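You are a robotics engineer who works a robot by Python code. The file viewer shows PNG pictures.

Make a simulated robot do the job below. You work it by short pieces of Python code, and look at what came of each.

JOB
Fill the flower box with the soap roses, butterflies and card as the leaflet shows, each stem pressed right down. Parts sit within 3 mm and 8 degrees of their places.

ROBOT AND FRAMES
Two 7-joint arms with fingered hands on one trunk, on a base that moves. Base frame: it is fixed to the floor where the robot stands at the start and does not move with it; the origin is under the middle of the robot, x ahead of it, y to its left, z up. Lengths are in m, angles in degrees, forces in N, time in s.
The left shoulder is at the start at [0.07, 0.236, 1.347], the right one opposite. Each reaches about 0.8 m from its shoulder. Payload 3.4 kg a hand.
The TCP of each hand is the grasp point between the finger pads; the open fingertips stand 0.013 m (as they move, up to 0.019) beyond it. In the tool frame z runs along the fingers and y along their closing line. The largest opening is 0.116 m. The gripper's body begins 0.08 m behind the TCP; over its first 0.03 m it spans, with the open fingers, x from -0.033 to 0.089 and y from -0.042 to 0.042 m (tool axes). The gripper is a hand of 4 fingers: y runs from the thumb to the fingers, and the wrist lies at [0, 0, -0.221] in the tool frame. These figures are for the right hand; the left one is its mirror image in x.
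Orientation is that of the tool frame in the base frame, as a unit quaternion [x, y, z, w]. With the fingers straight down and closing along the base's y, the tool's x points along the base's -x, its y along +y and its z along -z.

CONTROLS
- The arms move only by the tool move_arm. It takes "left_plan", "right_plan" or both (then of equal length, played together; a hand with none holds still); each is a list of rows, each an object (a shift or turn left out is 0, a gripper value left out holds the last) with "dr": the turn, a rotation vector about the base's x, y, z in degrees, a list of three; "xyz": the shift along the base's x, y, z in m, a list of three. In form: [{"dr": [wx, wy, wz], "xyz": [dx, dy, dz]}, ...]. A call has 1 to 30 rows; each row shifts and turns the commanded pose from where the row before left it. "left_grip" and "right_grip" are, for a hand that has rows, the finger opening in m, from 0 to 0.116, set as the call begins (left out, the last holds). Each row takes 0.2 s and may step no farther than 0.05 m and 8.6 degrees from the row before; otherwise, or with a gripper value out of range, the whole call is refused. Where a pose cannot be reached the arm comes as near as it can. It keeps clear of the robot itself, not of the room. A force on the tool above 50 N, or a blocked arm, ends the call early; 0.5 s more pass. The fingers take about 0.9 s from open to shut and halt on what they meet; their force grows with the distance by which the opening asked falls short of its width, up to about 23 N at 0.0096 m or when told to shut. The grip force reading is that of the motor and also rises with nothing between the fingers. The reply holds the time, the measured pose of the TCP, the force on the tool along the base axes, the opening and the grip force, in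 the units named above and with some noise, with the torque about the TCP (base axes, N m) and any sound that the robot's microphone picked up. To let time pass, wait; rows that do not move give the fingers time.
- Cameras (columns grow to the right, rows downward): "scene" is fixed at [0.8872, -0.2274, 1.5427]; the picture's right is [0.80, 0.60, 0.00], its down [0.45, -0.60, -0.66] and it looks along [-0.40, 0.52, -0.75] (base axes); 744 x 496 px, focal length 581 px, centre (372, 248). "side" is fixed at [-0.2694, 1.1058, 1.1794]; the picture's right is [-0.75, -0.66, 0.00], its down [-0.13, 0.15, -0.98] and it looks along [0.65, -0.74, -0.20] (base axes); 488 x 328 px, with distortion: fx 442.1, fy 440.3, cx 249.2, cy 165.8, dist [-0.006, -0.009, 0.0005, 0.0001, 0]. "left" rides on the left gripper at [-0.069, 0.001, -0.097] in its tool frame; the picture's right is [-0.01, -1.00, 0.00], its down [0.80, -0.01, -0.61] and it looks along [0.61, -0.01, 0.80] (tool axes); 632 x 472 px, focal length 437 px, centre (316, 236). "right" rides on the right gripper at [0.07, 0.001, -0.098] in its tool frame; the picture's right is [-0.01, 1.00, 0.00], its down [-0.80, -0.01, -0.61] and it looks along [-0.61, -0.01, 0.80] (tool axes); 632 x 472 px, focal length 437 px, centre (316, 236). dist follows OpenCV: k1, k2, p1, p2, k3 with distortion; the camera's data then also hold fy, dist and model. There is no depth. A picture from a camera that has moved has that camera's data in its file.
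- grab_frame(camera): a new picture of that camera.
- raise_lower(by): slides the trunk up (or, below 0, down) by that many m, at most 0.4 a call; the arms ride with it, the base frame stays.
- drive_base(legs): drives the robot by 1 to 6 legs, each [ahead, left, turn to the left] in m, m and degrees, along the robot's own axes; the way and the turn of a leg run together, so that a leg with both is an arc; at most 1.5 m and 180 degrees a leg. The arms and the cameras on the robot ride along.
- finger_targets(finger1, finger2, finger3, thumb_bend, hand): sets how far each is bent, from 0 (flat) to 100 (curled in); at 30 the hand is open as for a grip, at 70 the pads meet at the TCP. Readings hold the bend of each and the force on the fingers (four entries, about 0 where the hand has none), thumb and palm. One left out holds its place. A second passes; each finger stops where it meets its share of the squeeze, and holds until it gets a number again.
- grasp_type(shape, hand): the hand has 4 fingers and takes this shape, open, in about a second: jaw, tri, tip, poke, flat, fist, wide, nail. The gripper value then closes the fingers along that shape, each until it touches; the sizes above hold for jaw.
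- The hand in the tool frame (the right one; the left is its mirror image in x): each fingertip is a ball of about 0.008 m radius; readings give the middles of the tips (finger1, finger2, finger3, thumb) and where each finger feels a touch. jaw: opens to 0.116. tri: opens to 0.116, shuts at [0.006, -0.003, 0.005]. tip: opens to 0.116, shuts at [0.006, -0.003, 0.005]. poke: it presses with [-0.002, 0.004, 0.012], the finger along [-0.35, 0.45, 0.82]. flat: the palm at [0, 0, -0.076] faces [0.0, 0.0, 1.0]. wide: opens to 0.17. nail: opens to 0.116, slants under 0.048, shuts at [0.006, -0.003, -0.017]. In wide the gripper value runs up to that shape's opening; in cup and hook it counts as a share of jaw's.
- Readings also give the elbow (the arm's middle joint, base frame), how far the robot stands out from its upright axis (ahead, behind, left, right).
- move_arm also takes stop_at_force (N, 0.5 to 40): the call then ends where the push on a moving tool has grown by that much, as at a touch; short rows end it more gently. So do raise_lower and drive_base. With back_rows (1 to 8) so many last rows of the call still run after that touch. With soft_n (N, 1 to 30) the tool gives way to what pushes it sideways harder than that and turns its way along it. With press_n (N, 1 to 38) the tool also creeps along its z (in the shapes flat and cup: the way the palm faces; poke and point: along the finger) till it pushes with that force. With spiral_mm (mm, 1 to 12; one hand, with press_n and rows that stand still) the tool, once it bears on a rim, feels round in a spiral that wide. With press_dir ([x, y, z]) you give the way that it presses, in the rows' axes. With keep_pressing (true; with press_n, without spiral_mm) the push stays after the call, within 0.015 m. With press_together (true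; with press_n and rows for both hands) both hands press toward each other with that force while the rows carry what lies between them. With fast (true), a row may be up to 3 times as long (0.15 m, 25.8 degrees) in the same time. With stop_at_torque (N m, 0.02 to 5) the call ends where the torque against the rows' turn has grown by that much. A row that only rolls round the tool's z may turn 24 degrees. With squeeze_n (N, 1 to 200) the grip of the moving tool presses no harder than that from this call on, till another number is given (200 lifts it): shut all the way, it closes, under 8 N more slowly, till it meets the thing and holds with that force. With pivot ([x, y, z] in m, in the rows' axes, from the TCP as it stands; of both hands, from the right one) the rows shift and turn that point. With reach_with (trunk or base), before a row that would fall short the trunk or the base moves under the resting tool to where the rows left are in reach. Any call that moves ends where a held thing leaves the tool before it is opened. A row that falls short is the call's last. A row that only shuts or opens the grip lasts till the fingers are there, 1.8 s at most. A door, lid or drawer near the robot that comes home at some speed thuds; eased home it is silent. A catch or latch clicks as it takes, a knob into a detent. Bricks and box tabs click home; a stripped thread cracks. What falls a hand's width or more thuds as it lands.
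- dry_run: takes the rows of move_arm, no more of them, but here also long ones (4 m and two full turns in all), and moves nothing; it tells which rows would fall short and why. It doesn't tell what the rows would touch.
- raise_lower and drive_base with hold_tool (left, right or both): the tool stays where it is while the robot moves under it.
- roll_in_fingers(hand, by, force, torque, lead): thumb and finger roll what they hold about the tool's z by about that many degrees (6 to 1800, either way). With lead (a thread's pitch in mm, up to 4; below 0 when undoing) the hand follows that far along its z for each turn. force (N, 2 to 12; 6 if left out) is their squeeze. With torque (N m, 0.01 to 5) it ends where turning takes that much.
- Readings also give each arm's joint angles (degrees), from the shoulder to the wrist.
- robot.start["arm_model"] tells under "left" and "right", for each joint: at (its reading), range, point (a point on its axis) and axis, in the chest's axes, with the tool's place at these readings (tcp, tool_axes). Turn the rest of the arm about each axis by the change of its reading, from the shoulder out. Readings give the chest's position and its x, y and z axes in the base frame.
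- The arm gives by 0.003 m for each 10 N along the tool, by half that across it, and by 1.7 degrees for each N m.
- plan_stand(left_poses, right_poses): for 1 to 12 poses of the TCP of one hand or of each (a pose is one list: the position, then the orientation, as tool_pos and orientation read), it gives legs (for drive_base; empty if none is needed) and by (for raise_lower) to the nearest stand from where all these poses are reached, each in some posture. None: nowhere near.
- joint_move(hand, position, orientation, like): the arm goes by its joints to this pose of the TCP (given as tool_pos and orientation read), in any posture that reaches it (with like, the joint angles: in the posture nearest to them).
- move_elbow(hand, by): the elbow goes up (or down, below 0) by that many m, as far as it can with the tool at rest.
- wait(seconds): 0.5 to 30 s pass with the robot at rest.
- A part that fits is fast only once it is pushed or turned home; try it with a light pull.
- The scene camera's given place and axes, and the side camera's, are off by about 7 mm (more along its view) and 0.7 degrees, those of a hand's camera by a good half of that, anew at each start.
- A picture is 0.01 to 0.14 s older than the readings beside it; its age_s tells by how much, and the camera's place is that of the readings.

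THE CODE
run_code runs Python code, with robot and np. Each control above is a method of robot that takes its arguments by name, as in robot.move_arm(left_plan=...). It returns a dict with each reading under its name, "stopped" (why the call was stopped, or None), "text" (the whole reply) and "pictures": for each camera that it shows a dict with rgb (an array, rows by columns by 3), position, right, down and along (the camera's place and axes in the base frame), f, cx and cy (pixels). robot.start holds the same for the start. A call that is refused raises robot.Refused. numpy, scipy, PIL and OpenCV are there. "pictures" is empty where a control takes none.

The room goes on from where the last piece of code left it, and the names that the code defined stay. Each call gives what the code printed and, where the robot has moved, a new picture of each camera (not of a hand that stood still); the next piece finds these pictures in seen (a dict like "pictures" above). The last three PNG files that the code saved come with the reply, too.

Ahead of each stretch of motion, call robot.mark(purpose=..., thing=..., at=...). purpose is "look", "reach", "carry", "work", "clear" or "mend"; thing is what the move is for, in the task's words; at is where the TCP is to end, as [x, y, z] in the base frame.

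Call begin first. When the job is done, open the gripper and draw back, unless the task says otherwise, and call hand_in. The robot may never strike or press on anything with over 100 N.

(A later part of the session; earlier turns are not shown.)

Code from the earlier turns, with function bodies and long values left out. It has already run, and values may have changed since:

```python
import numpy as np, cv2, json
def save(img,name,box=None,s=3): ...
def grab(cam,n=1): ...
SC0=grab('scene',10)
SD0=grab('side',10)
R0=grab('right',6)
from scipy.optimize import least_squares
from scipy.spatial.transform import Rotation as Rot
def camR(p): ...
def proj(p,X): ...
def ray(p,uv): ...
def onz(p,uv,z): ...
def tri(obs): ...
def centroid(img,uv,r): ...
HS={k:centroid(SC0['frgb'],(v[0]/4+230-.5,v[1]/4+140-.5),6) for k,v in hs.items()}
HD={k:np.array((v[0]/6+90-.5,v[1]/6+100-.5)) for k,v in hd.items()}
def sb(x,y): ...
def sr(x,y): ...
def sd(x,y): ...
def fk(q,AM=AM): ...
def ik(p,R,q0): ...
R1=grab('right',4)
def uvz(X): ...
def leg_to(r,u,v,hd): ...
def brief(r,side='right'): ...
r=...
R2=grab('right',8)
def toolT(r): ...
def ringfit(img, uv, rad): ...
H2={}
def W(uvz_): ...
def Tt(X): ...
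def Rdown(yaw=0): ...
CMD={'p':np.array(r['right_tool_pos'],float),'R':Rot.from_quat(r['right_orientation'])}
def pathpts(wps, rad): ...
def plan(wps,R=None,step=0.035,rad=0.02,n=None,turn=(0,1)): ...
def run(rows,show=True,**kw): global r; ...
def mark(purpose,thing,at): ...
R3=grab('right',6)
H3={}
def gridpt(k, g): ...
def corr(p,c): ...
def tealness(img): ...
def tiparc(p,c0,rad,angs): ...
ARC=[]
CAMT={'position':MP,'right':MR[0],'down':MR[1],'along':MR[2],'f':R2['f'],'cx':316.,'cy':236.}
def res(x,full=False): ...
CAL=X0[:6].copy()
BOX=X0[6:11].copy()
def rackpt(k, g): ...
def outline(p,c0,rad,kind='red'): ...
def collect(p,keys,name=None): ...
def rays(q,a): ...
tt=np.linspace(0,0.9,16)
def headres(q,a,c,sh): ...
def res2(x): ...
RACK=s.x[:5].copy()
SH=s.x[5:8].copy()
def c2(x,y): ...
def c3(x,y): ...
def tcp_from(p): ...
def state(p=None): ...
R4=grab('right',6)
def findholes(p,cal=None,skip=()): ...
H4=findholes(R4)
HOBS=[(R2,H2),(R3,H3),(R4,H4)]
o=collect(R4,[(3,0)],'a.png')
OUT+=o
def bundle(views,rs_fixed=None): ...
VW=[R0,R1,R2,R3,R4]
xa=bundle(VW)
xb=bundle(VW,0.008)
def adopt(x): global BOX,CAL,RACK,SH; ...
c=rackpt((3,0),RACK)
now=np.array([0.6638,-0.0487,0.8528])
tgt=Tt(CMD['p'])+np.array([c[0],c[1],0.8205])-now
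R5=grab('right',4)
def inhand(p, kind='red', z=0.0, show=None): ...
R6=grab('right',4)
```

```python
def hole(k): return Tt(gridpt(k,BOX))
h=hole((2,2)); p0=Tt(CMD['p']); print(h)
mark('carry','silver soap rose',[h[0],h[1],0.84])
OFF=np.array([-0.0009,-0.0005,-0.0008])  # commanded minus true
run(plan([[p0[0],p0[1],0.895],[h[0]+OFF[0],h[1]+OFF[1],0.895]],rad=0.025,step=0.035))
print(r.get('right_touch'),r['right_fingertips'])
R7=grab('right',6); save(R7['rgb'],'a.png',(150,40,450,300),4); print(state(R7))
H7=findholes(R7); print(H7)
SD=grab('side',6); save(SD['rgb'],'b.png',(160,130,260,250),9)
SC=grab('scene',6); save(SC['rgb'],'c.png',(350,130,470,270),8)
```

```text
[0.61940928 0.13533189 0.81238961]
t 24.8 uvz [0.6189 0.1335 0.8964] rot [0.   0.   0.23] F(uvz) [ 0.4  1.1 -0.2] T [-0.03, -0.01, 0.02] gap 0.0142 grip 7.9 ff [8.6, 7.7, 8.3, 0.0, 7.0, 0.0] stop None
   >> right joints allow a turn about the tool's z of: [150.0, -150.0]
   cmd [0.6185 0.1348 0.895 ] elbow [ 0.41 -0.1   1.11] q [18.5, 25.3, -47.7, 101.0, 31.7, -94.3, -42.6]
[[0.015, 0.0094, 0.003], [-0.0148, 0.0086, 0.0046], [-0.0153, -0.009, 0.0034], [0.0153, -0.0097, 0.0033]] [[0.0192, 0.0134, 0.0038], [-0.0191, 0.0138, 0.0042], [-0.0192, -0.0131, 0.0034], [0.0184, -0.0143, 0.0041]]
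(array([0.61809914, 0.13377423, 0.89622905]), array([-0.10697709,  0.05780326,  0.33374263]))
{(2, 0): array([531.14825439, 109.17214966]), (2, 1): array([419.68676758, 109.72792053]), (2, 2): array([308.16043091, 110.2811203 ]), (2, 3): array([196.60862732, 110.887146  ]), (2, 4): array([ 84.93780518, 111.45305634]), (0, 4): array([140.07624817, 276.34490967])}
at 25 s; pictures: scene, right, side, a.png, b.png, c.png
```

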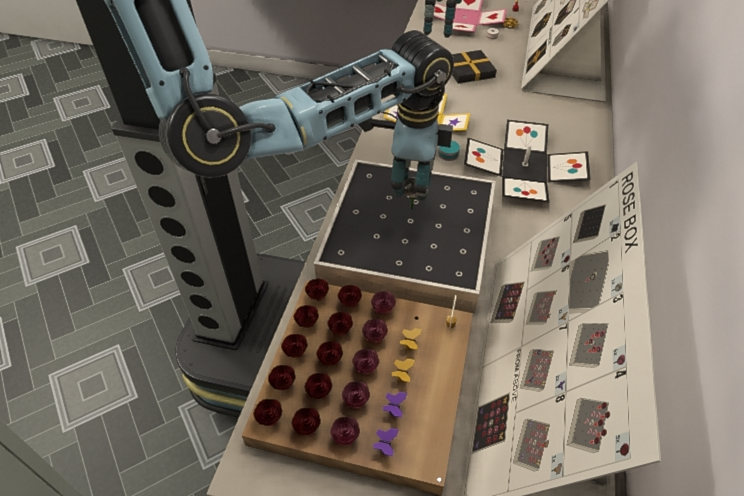

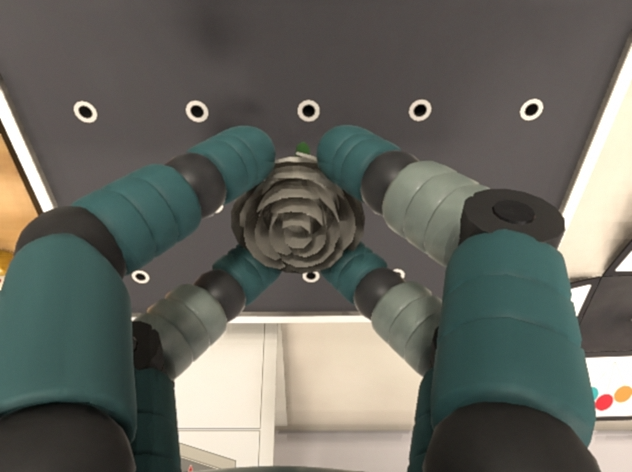

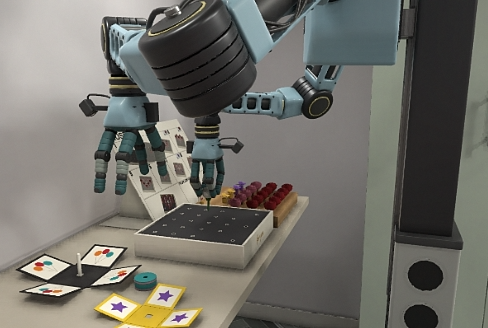

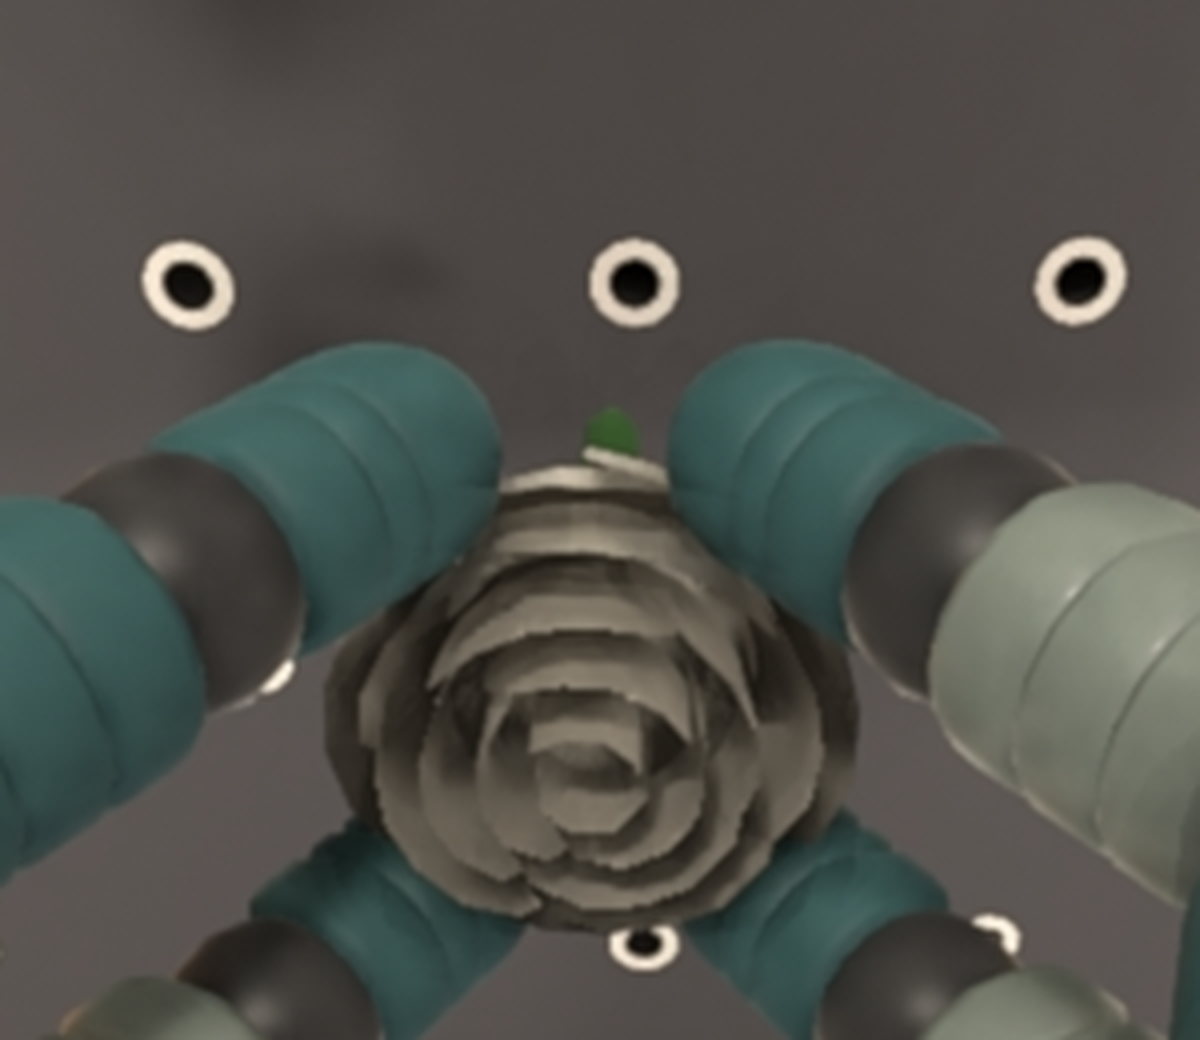

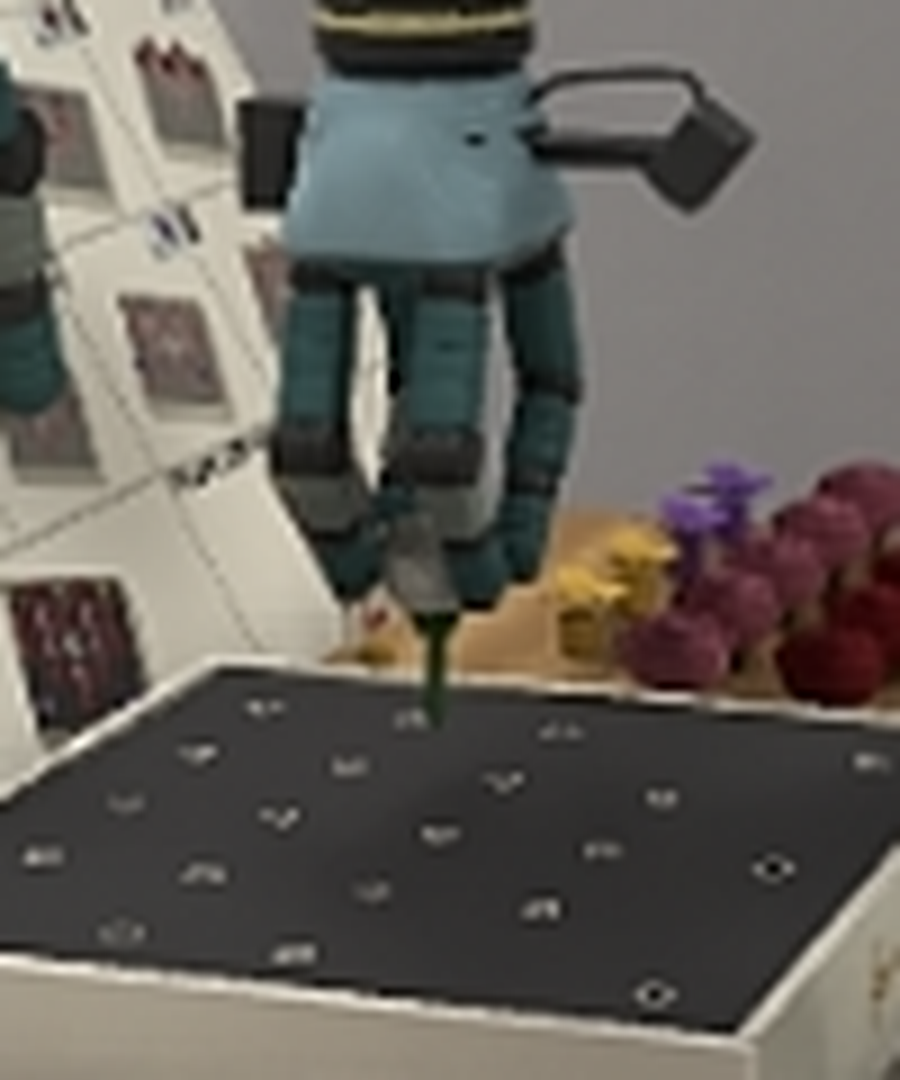

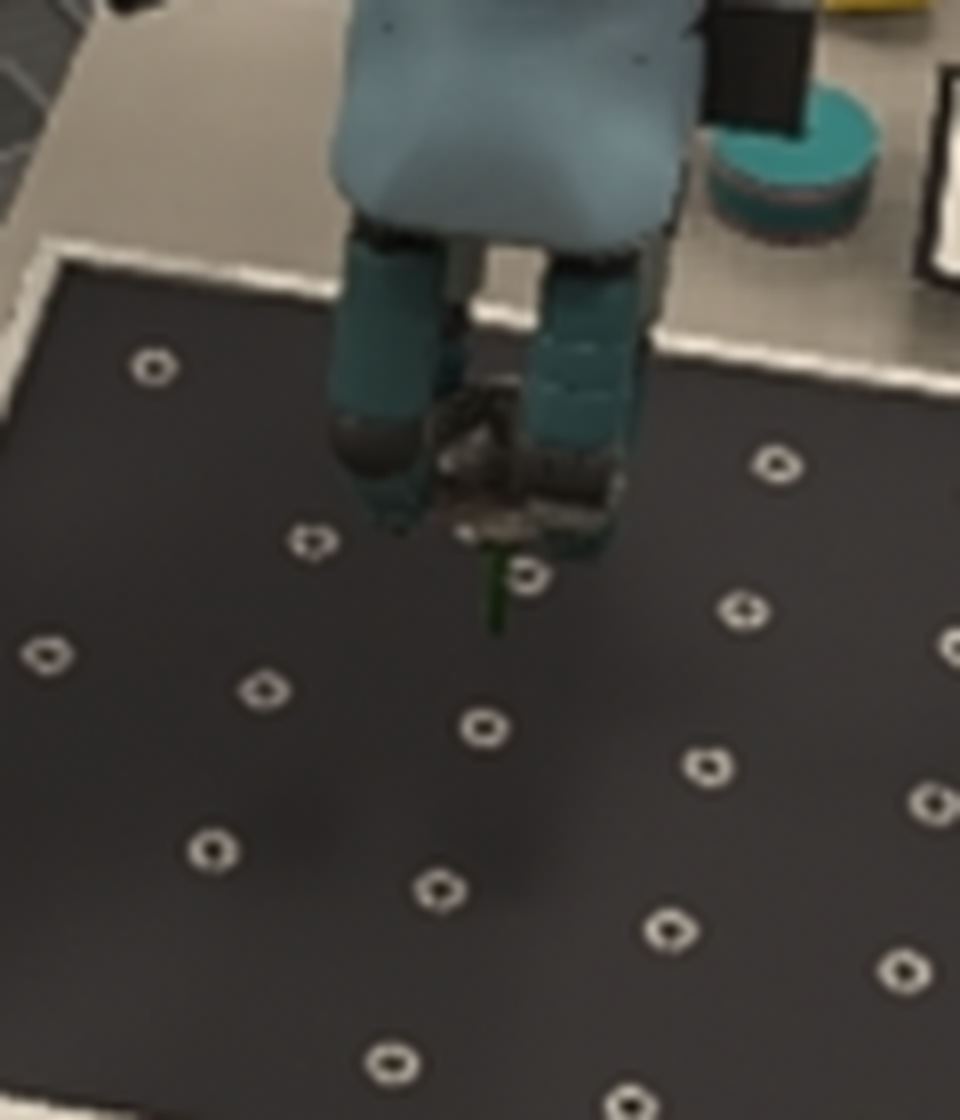

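```python
HOBS.append((R7,H7)); VW=[R0,R1,R2,R3,R4,R7]
x=bundle(VW); adopt(x)
def pose_from_holes(p,H):
    G=np.array([gridpt(k,BOX) for k in H]); uv=np.array(list(H.values()))
    def f(d):
        o=[d/np.array([.0005]*3+[.06]*3)]
        if len(H): o.append((proj(corr(p,CAL+d),G)-uv).ravel()/0.15)
        return np.concatenate(o)
    s=least_squares(f,np.zeros(6),x_scale=[.001]*3+[.1]*3)
    q=corr(p,CAL+s.x); qt=corr(CAMT,CAL); R=camR(q).T@camR(qt); P=q['position']-R@qt['position']
    return q,P,R,s.x
def fixcal(p,H,sig):
    G=np.array([gridpt(k,BOX) for k in H]); uv=np.array(list(H.values()))
    s=least_squares(lambda d:np.r_[(proj(corr(p,d),G)-uv).ravel()/sig,d/np.array([.007,.007,.012,.7,.7,.7])],np.zeros(6),x_scale=[.001]*3+[.1]*3)
    print(s.x.round(4),np.std(s.fun[:-6])*sig); return corr(p,s.x)
SCc=fixcal(SC0,HS,0.15); SDc=fixcal(SD0,HD,0.3)
q7,P7,Rm7,d=pose_from_holes(R7,H7); print('TCP',uvz(P7),'cmd',uvz(CMD['p']))
tipR=np.array([302.5,141.2]); tipS=np.array([497/8+350-.5,637/8+130-.5]); tipD=np.array([436/9+160-.5,728/9+130-.5])
for obs in ([(q7,tipR),(SCc,tipS),(SDc,tipD)],[(q7,tipR),(SCc,tipS)],[(q7,tipR),(SDc,tipD)]):
    X,e=tri(obs); print(uvz(X),np.round(e,4),'tool',(Rm7.T@(X-P7)*1000).round(1))
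for z in (0.042,0.044,0.046,0.048,0.05):
    print(z,(onz(corr(CAMT,CAL),tipR,z)*1000).round(1))
print(hole((2,2)))
```

```text
cal [ 5.47 -0.68 -6.16] [ 0.066 -0.369 -0.194] camT [ 0.0729  0.0047 -0.1022] rs 0.008
box [0.6187  0.13547 0.81244 0.05699 0.04899]
rack [ 0.5061  -0.04717 -0.59651  0.05275  0.05274] sh [0.8205 0.0187 0.019 ] cost 106.0
[[ 0.25  0.01 -0.29  0.   -0.04 -0.02]
 [-0.3   0.36  0.38  0.04  0.05 -0.02]
 [-0.33 -0.24 -0.53 -0.03 -0.02  0.01]
 [ 0.01  0.09  0.23 -0.01  0.03  0.03]
 [ 0.56 -0.75 -0.33 -0.06 -0.05 -0.  ]
 [-0.13  0.6   0.58  0.04  0.02 -0.  ]]
[ 0.0014  0.0031  0.0064 -0.4343  0.2503  0.2225] 0.08178257391570372
[-0.0038  0.0007 -0.0008  0.0996 -0.1487 -0.3153] 0.11221313096401109
TCP [0.619  0.1336 0.8962] cmd [0.6185 0.1348 0.895 ]
[0.6197 0.1334 0.8425] [0.0004 0.0005 0.0003] tool [-0.7 -0.  53.7]
[0.6199 0.1337 0.8419] [0.0004 0.0004] tool [-0.9  0.2 54.3]
[0.6193 0.1336 0.8428] [0.0002 0.0002] tool [-0.4  0.1 53.4]
0.042 [ 5.2  0.4 42. ]
0.044 [ 4.3  0.3 44. ]
0.046 [ 3.4  0.3 46. ]
0.048 [ 2.4  0.2 48. ]
0.05 [ 1.5  0.2 50. ]
[0.61870479 0.13547209 0.81244444]
at 25 s; pictures: none, as the robot has not moved
```

```python
TIP=np.array([-0.0006,0.0001,0.0539])
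h=hole((2,2)); tip=Tt(P7+Rm7@TIP); d=h+[0,0,0.003]-tip; print(d)
run(plan([Tt(CMD['p'])+d],n=3))
R8=grab('right',6); H8=findholes(R8); print(H8.keys())
q8,P8,Rm8,dd=pose_from_holes(R8,H8); print('tip',uvz(P8+Rm8@TIP),'hole',h,(dd*1000)[:3].round(2))
save(R8['rgb'],'a.png',(240,90,370,200),8)
SC=grab('scene',6); save(SC['rgb'],'c.png',(380,190,440,250),12)
```

```text
[-0.00087735  0.00188499 -0.02683922]
t 26.0 uvz [0.6182 0.1357 0.8697] rot [0.   0.   0.23] F(uvz) [-0.4  0.3 -0.7] T [0.04, 0.01, -0.03] gap 0.0142 grip 8.5 ff [8.8, 7.9, 8.6, 0.0, 7.0, 0.0] stop None
   >> right joints allow a turn about the tool's z of: [150.0, -150.0]
   cmd [0.6176 0.1367 0.8682] elbow [ 0.41 -0.09  1.11] q [17.8, 24.1, -49.2, 96.4, 30.2, -90.0, -43.4]
dict_keys([(2, 0), (2, 1), (0, 2), (2, 3), (2, 4)])
tip [0.618  0.1365 0.8155] hole [0.61870479 0.13547209 0.81244444] [-0.52  0.13 -0.34]
at 26 s; pictures: scene, right, side, a.png, c.png
```

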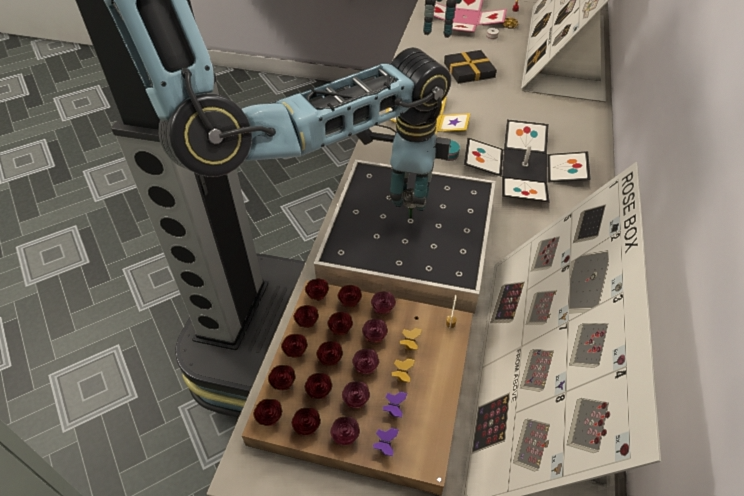

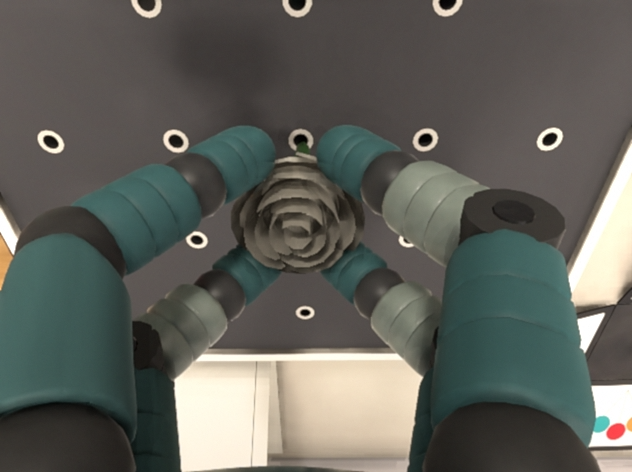

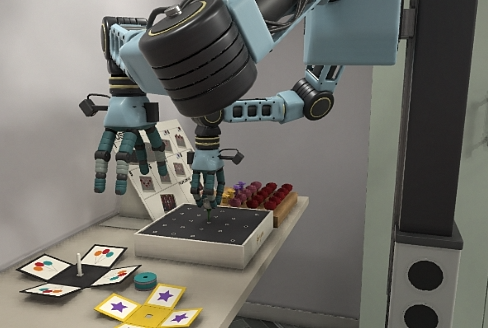

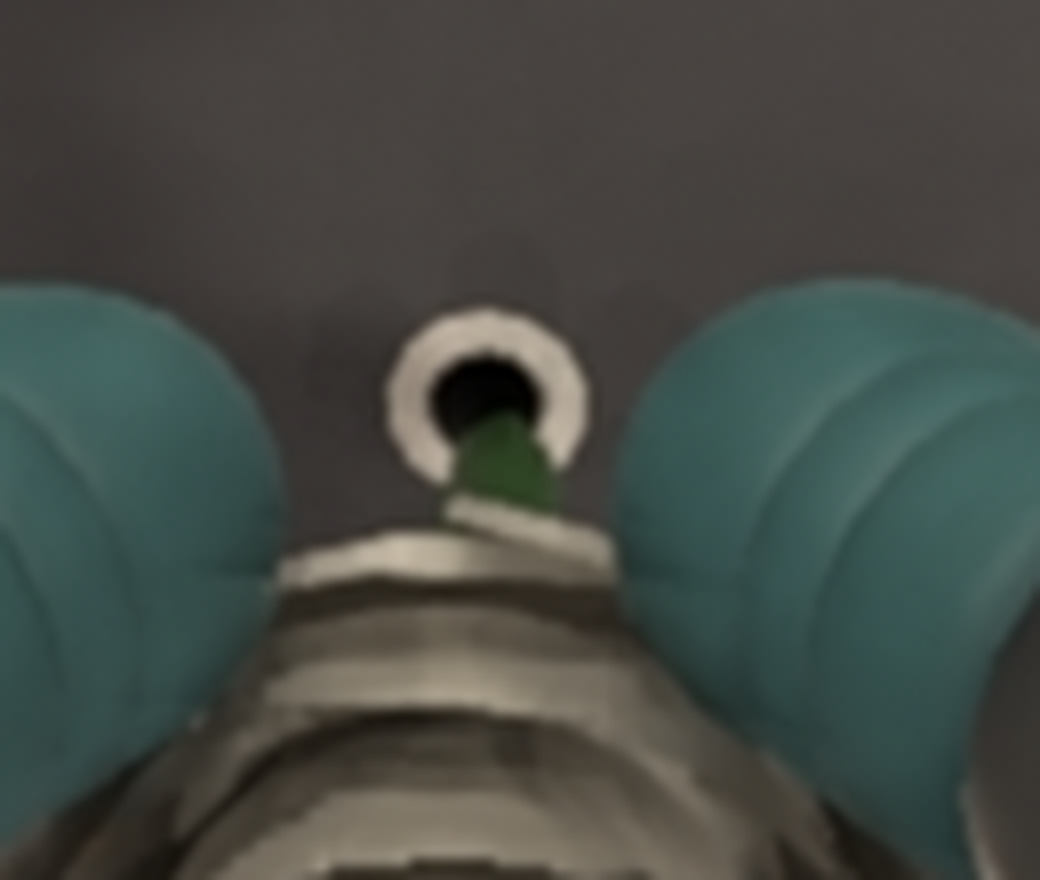

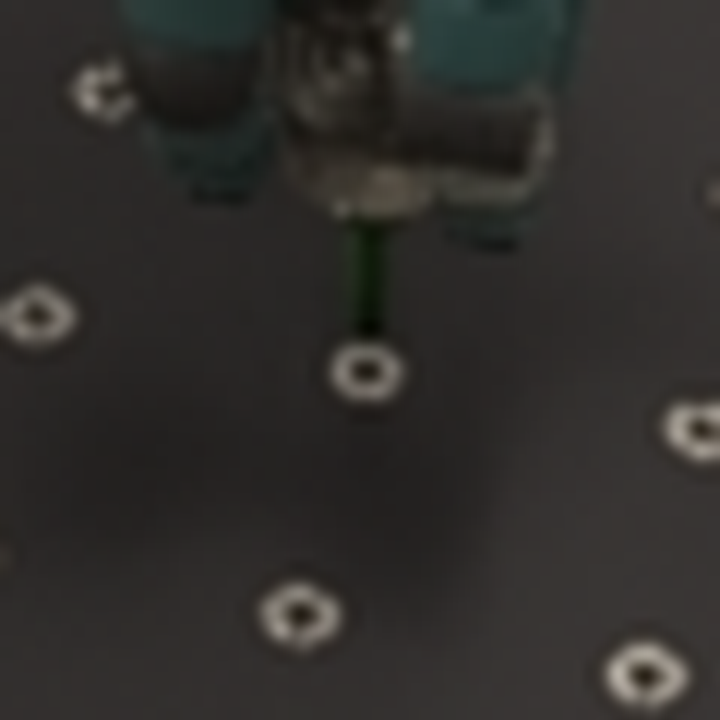

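```python
def rows_of(ds): return [{'xyz':[float(x) for x in W(d)]} for d in ds]
mark('work','silver soap rose (press the stem down)',[h[0],h[1],0.84])
run(rows_of([[0.0005,-0.001,-0.001]]+[[0,0,-0.004]]*5),stop_at_force=10)
print(r.get('right_touch'),r['right_fingertips'])
R9=grab('right',4); H9=findholes(R9); q9,P9,Rm9,dd=pose_from_holes(R9,H9); print('tip',uvz(P9+Rm9@TIP),list(H9))
save(R9['rgb'],'a.png',(150,80,450,340),4)
```

```text
t 27.6 uvz [0.6195 0.1352 0.8492] rot [-0.02  0.11  0.23] F(uvz) [-0.2  0.3  0.7] T [0.0, 0.02, 0.01] gap 0.0141 grip 8.2 ff [9.1, 7.7, 9.1, 0.1, 7.9, 0.1] stop None
   >> right joints allow a turn about the tool's z of: [160.0, -150.0]
   cmd [0.6181 0.1357 0.8472] elbow [ 0.41 -0.09  1.1 ] q [17.6, 23.2, -50.1, 92.3, 29.5, -86.5, -44.3]
[[0.0152, 0.0085, 0.003], [-0.0155, 0.0089, 0.0037], [-0.0151, -0.0099, 0.0044], [0.0153, -0.0103, 0.0025]] [[0.0192, 0.0134, 0.0038], [-0.0191, 0.0138, 0.0042], [-0.0192, -0.0131, 0.0034], [0.0184, -0.0143, 0.0041]]
tip [0.6189 0.1356 0.7943] [(2, 0), (1, 1), (0, 2), (1, 3)]
at 28 s; pictures: scene, right, side, a.png
```

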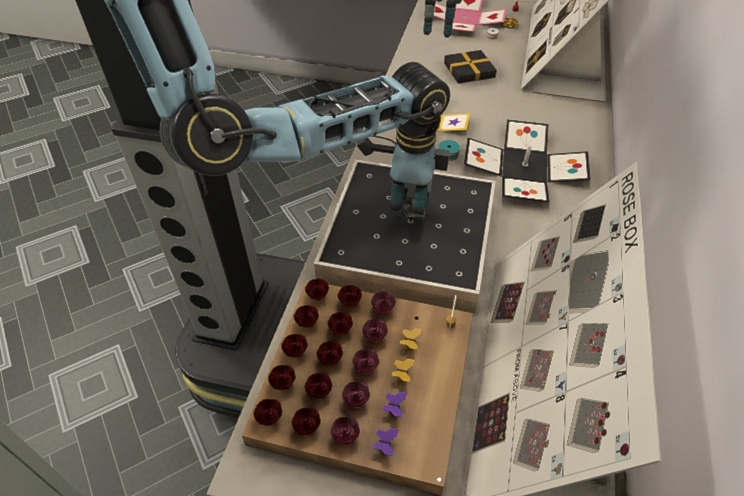

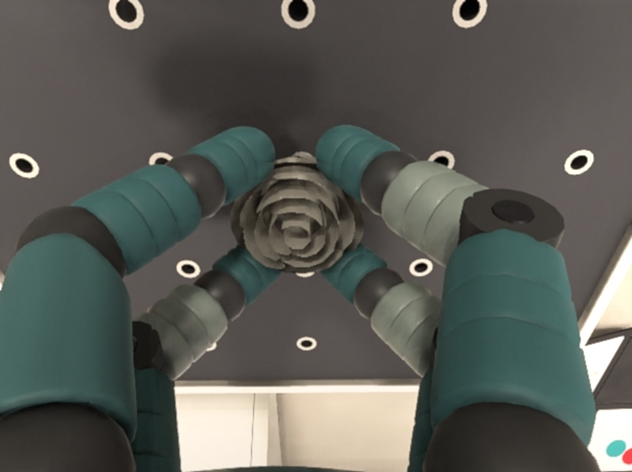

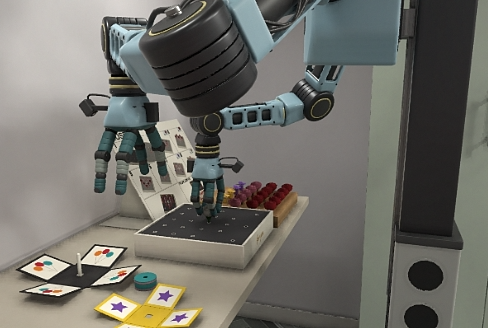

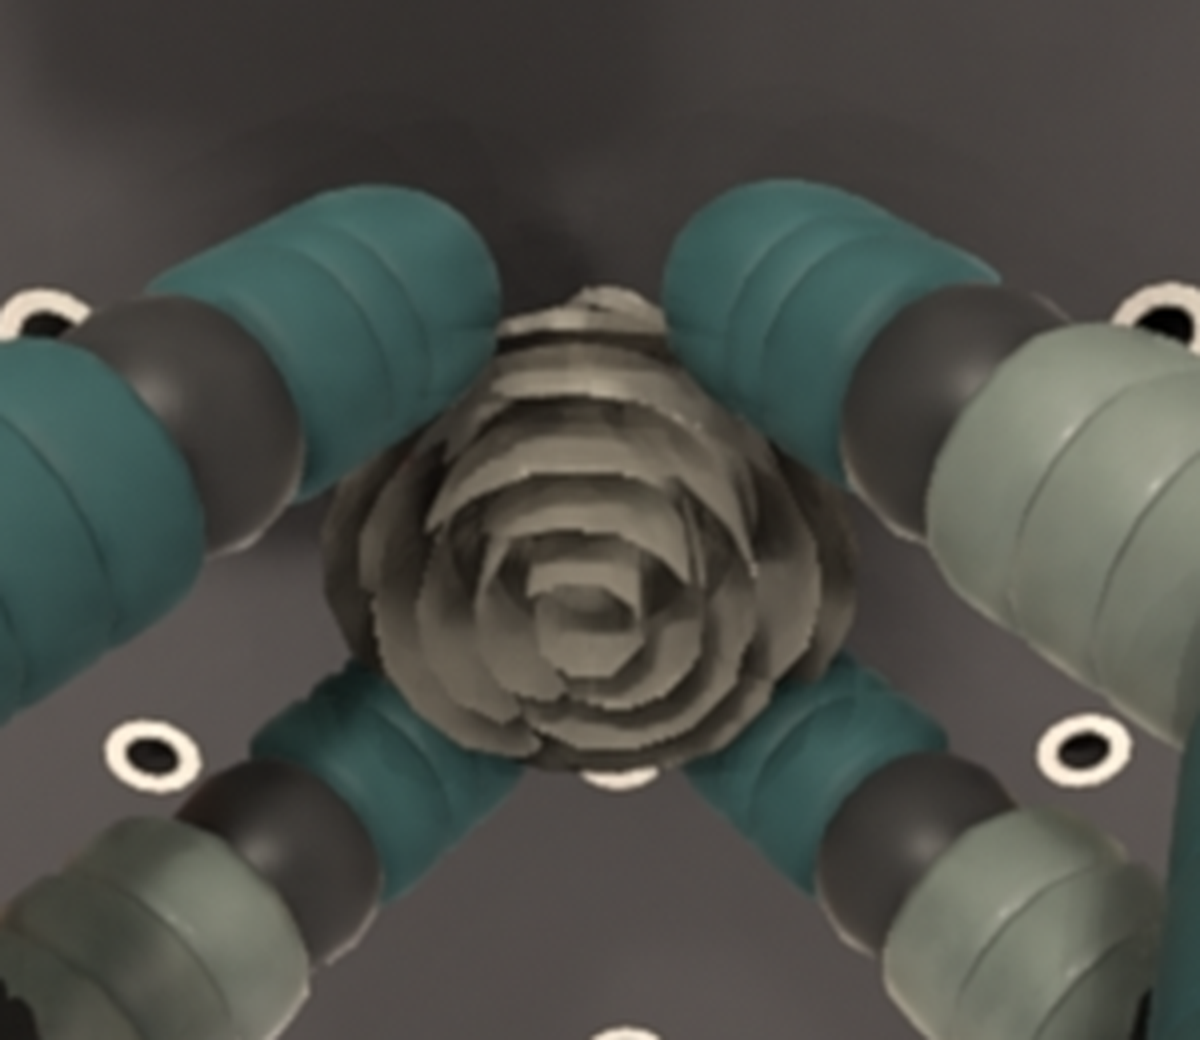

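```python
run(rows_of([[0,0,-0.002]]*9),stop_at_force=8)
print(r.get('right_touch'),r['right_fingertips'],r.get('right_mean force'))
R10=grab('right',4); H10=findholes(R10); q,P,Rm,dd=pose_from_holes(R10,H10); print('tcp',uvz(P),'tip',uvz(P+Rm@TIP),list(H10))
save(R10['rgb'],'a.png',(150,80,450,340),4)
SD=grab('side',6); save(SD['rgb'],'b.png',(180,180,240,240),12)
```

```text
t 29.9 uvz [0.6188 0.1359 0.8368] rot [0.   0.   0.11] F(uvz) [-1.   0.8  0.8] T [-0.05, 0.06, 0.02] gap 0.0143 grip 8.3 ff [10.3, 8.6, 9.3, 0.0, 8.5, 0.0] stop stopped in row 9 (right hand): the force on the tool changed by as much as was asked; the commanded pose now lies on the row's line, as far along as the tool got
   >> right joints allow a turn about the tool's z of: [160.0, -150.0]
   >> heard: snap
   >> stopped in row 9 (right hand): the force on the tool changed by as much as was asked; the commanded pose now lies on the row's line, as far along as the tool got
   cmd [0.6188 0.1359 0.8368] elbow [ 0.41 -0.09  1.1 ] q [17.5, 22.7, -50.6, 90.1, 29.0, -84.6, -44.7]
[[0.0156, 0.0096, 0.003], [-0.0148, 0.009, 0.0033], [-0.0146, -0.01, 0.003], [0.0153, -0.0099, 0.0028]] [[0.0192, 0.0134, 0.0038], [-0.0191, 0.0138, 0.0042], [-0.0192, -0.0131, 0.0034], [0.0184, -0.0143, 0.0041]] None
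tcp [0.619  0.136  0.8373] tip [0.6196 0.136  0.7834] [(2, 0), (1, 2), (0, 2)]
at 30 s; pictures: scene, right, side, a.png, b.png
```

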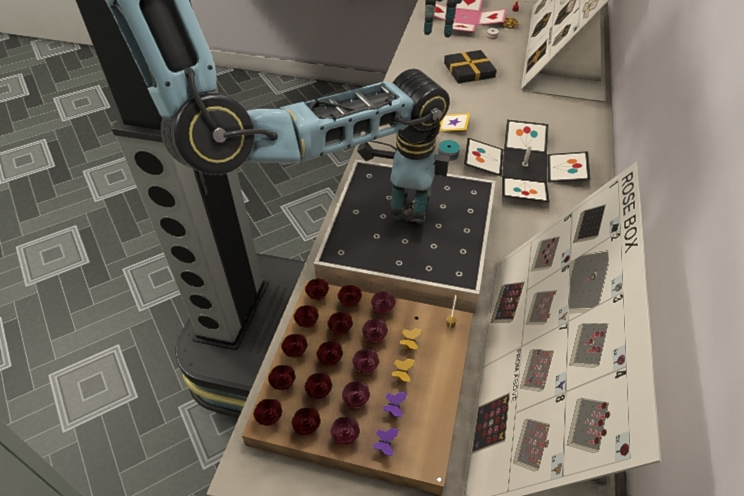

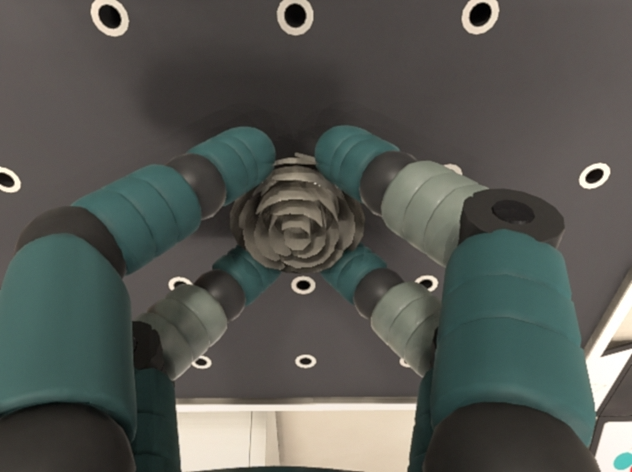

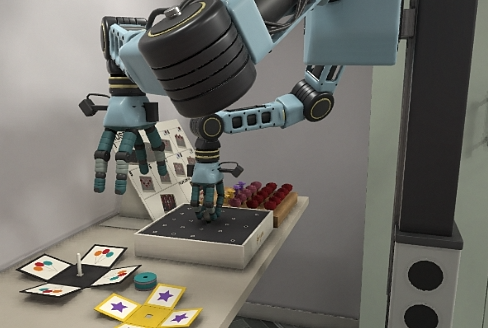

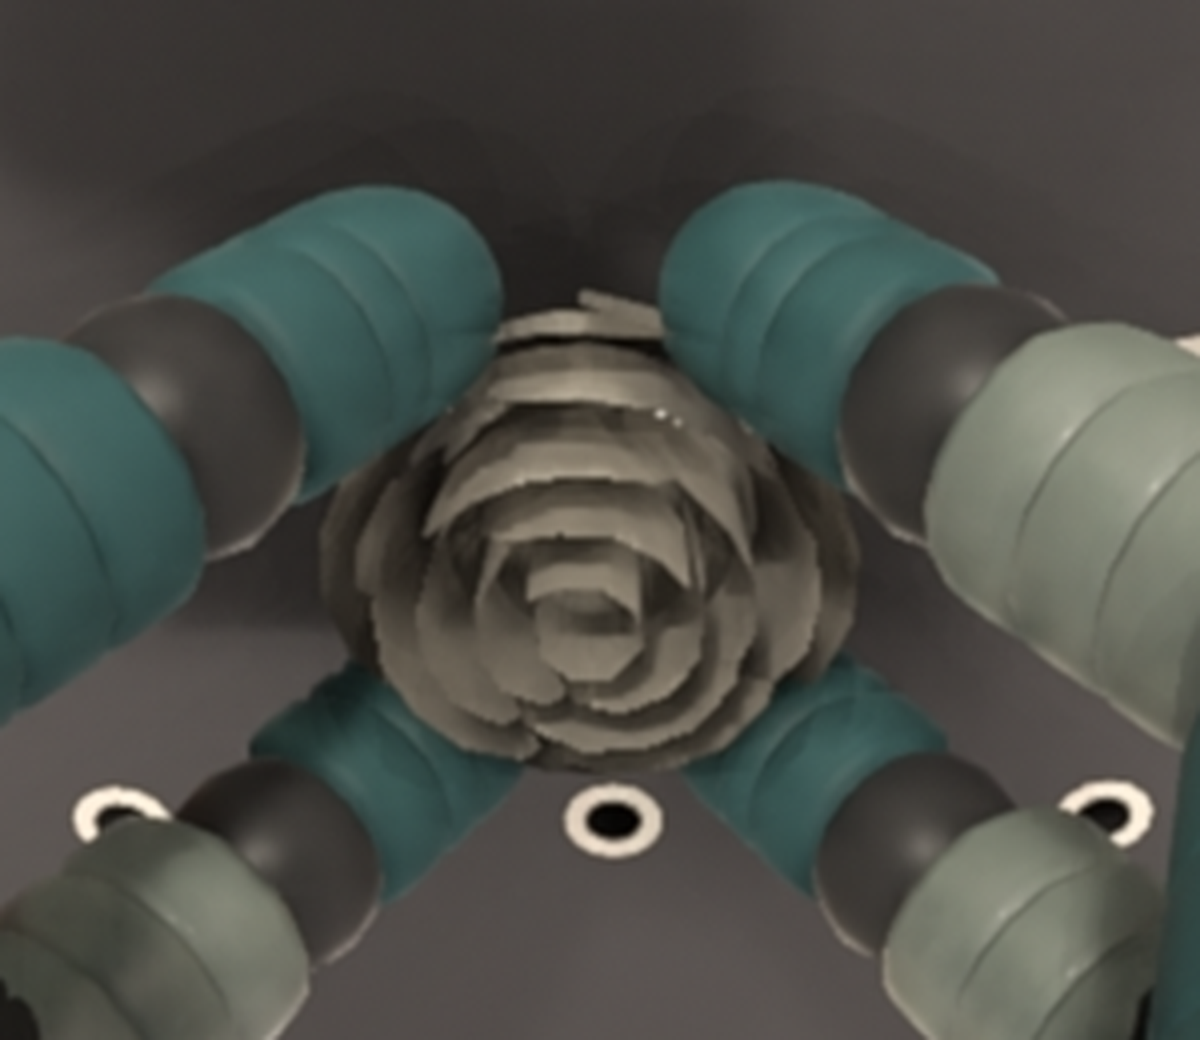

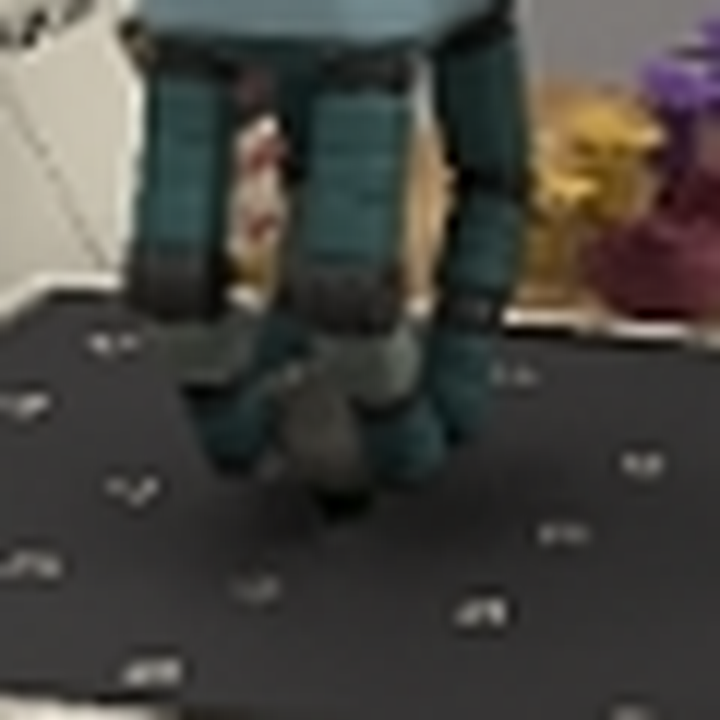

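```python
mark('work','silver soap rose (light pull to try its seat)',[h[0],h[1],0.839])
run(rows_of([[0,0,0.0006]]*3+[[0,0,0]]*3))
print(r.get('right_mean force'))
R11=grab('right',4); H11=findholes(R11); q,P,Rm,dd=pose_from_holes(R11,H11); print('tcp',uvz(P),list(H11))
```

```text
t 31.7 uvz [0.6193 0.1341 0.8392] rot [ 0.14 -0.09  0.11] F(uvz) [-0.4  0.4  0.3] T [0.02, 0.02, 0.0] gap 0.0141 grip 7.9 ff [9.9, 8.3, 10.0, 0.0, 7.6, 0.0] stop None
   >> right joints allow a turn about the tool's z of: [160.0, -150.0]
   >> heard: pop
   cmd [0.6188 0.1359 0.8386] elbow [ 0.41 -0.09  1.1 ] q [17.4, 23.0, -50.5, 90.8, 29.1, -84.8, -44.6]
[-0.71, 0.21, -0.27]
tcp [0.6186 0.1352 0.8397] [(2, 0), (1, 2), (0, 2)]
at 32 s; pictures: scene, side
```

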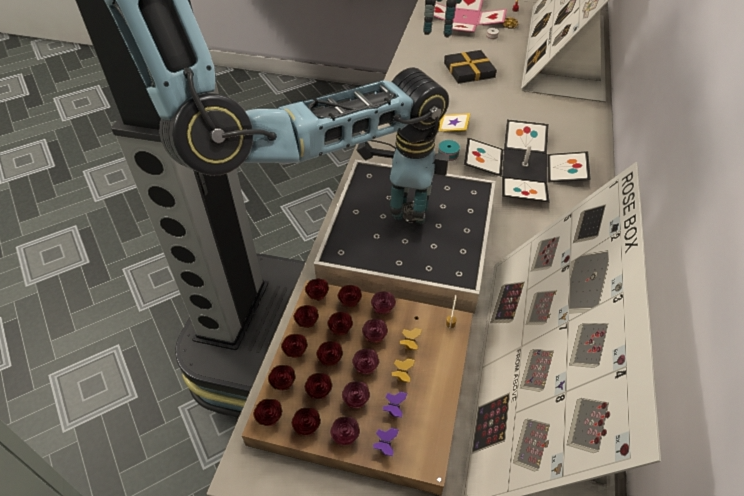

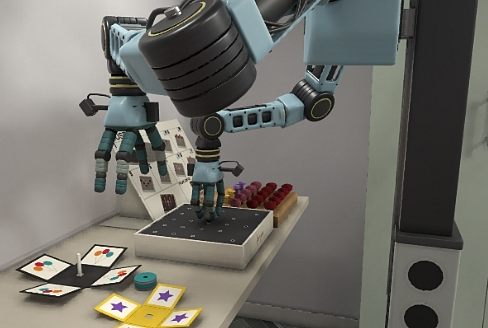

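```python
def heard(r): return [l for l in r['text'].split('\n') if l.startswith('heard')]
mark('work','silver soap rose (press the stem down)',[h[0],h[1],0.837])
run(rows_of([[0,0,-0.002]]*4),stop_at_force=7)
R11=grab('right',4); H11=findholes(R11); q,P,Rm,dd=pose_from_holes(R11,H11); print('tcp',uvz(P),list(H11))
if 'snap' in str(heard(r)) and 'pop' not in str(heard(r)):
    mark('clear','silver soap rose',[h[0],h[1],0.88])
    run([{'xyz':[0,0,0]}],right_grip=0.031)
    R12=grab('right',4); H12=findholes(R12); q,P,Rm,dd=pose_from_holes(R12,H12); print('tcp',uvz(P),list(H12))
    save(R12['rgb'],'a.png',(150,80,450,340),4)
```

```text
t 33.2 uvz [0.6191 0.1344 0.8371] rot [ 0.02 -0.11  0.23] F(uvz) [-0.3  2.3  0.7] T [-0.01, 0.06, -0.04] gap 0.0149 grip 8.1 ff [10.3, 9.0, 10.2, 0.0, 8.1, 0.0] stop stopped in row 4 (right hand): the force on the tool changed by as much as was asked; the commanded pose now lies on the row's line, as far along as the tool got
   >> right joints allow a turn about the tool's z of: [160.0, -150.0]
   >> heard: snap
   >> stopped in row 4 (right hand): the force on the tool changed by as much as was asked; the commanded pose now lies on the row's line, as far along as the tool got
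   cmd [0.6191 0.1344 0.8371] elbow [ 0.41 -0.09  1.1 ] q [17.3, 22.8, -50.6, 90.3, 28.9, -84.4, -44.5]
tcp [0.619  0.1359 0.8371] [(2, 0), (1, 2), (0, 2)]
t 34.5 uvz [0.6195 0.1347 0.8377] rot [-0.16  0.2   0.11] F(uvz) [-0.6  0.1 -0.1] T [0.0, 0.03, 0.03] gap 0.0316 grip 0.0 ff [0.0, 0.0, 0.0, 0.0, 0.1, 0.0] stop None
   >> right joints allow a turn about the tool's z of: [160.0, -150.0]
   cmd [0.6191 0.1344 0.8371] elbow [ 0.41 -0.09  1.1 ] q [17.5, 22.7, -50.6, 90.1, 29.0, -84.8, -44.6]
tcp [0.6191 0.1351 0.8378] [(2, 0), (0, 1), (1, 2), (0, 2), (0, 3)]
at 34 s; pictures: scene, right, side, a.png
```

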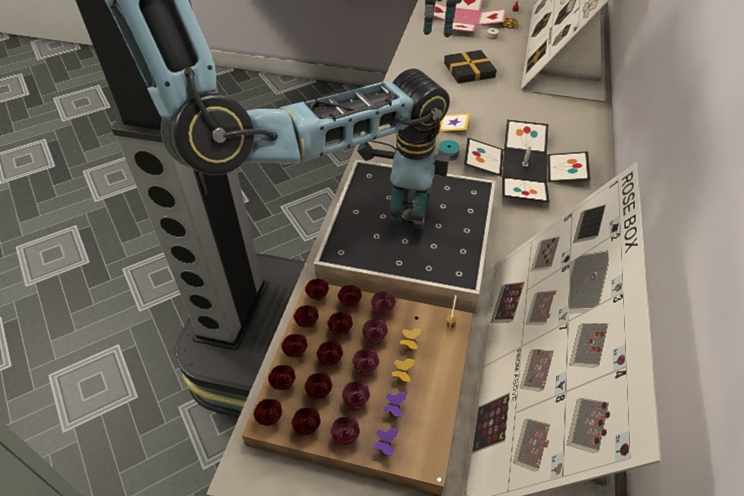

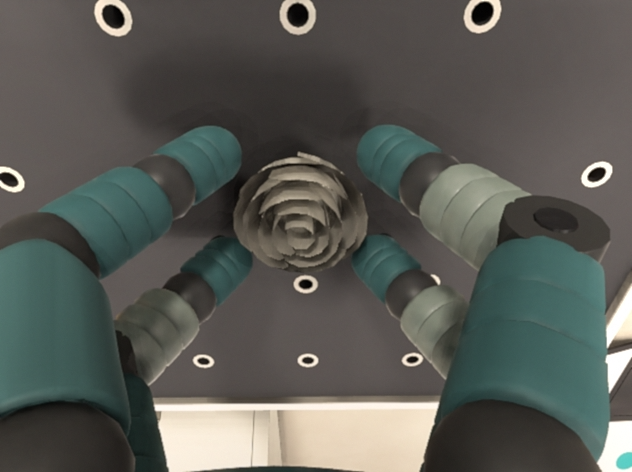

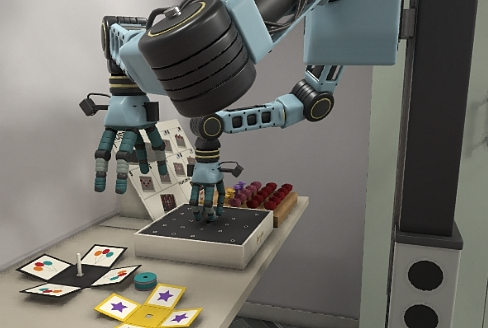

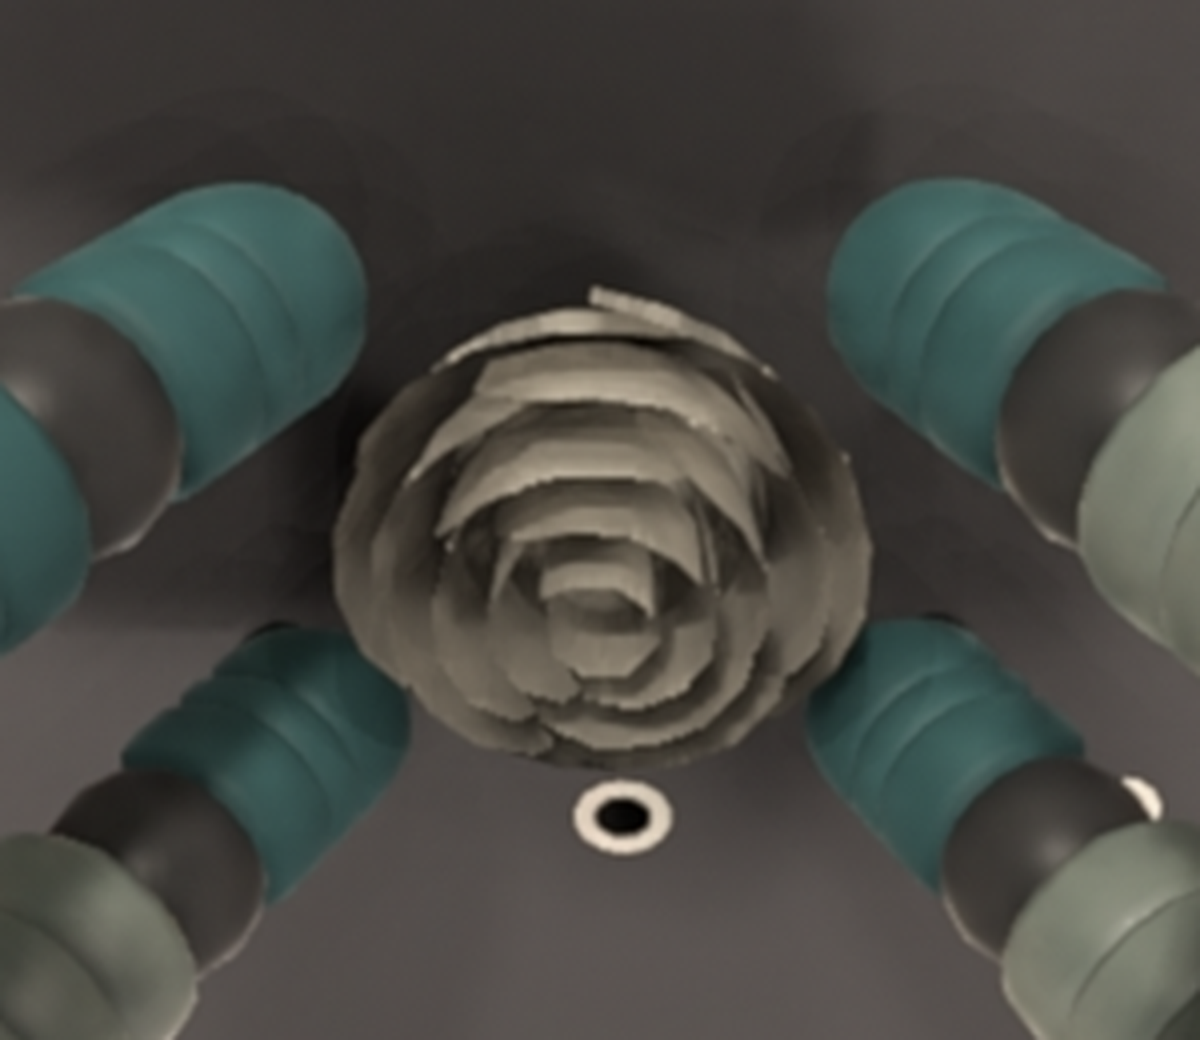

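```python
qt=corr(CAMT,CAL)
def onx(uv,x):
    d=ray(qt,uv); return qt['position']+d*(x-qt['position'][0])/d[0]
for n,uv in [('R4 tip',(386,153)),('R4 distal joint',(428,180)),('R4 mid joint',(545,228)),('R6 distal',(391,180))]:
    print(n,(onx(uv,0.019)*1000).round(1))
for n,uv in [('R4 far distal joint',(410,292))]: print(n,(onx(uv,-0.019)*1000).round(1))
# clearance of a distal link (capsule r 8..9) to a neighbour head (cylinder r 18.5, top 2 mm over the rim)
for gap in (24,26,28,31):
  for dz in (0,2):
    y0=gap/2+8; best=1e9
    for t in np.linspace(0,1,30):
        p=np.array([19,y0+t*9,5-dz-t*16.]); rad=8+t
        dr=np.hypot(p[0],49-p[1])-18.5; dzz=-2-p[2]
        dist=np.hypot(max(dr,0),max(dzz,0)) ; best=min(best,dist-rad)
    print(gap,dz,'to neighbour',round(best,1),'to own head',round(np.hypot(19,y0)-8-17.8,1))
```

```text
R4 tip [19.  23.9  4.8]
R4 distal joint [19.  32.2 -9.7]
R4 mid joint [ 19.   52.2 -29.8]
R6 distal [19.  23.2 -9.6]
R4 far distal joint [-19.   32.5  -9.8]
24 0 to neighbour 3.1 to own head 1.8
24 2 to neighbour 4.0 to own head 1.8
26 0 to neighbour 2.4 to own head 2.5
26 2 to neighbour 3.3 to own head 2.5
28 0 to neighbour 1.8 to own head 3.3
28 2 to neighbour 2.6 to own head 3.3
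31 0 to neighbour 0.8 to own head 4.4
31 2 to neighbour 1.6 to own head 4.4
at 34 s; pictures: none, as the robot has not moved
```

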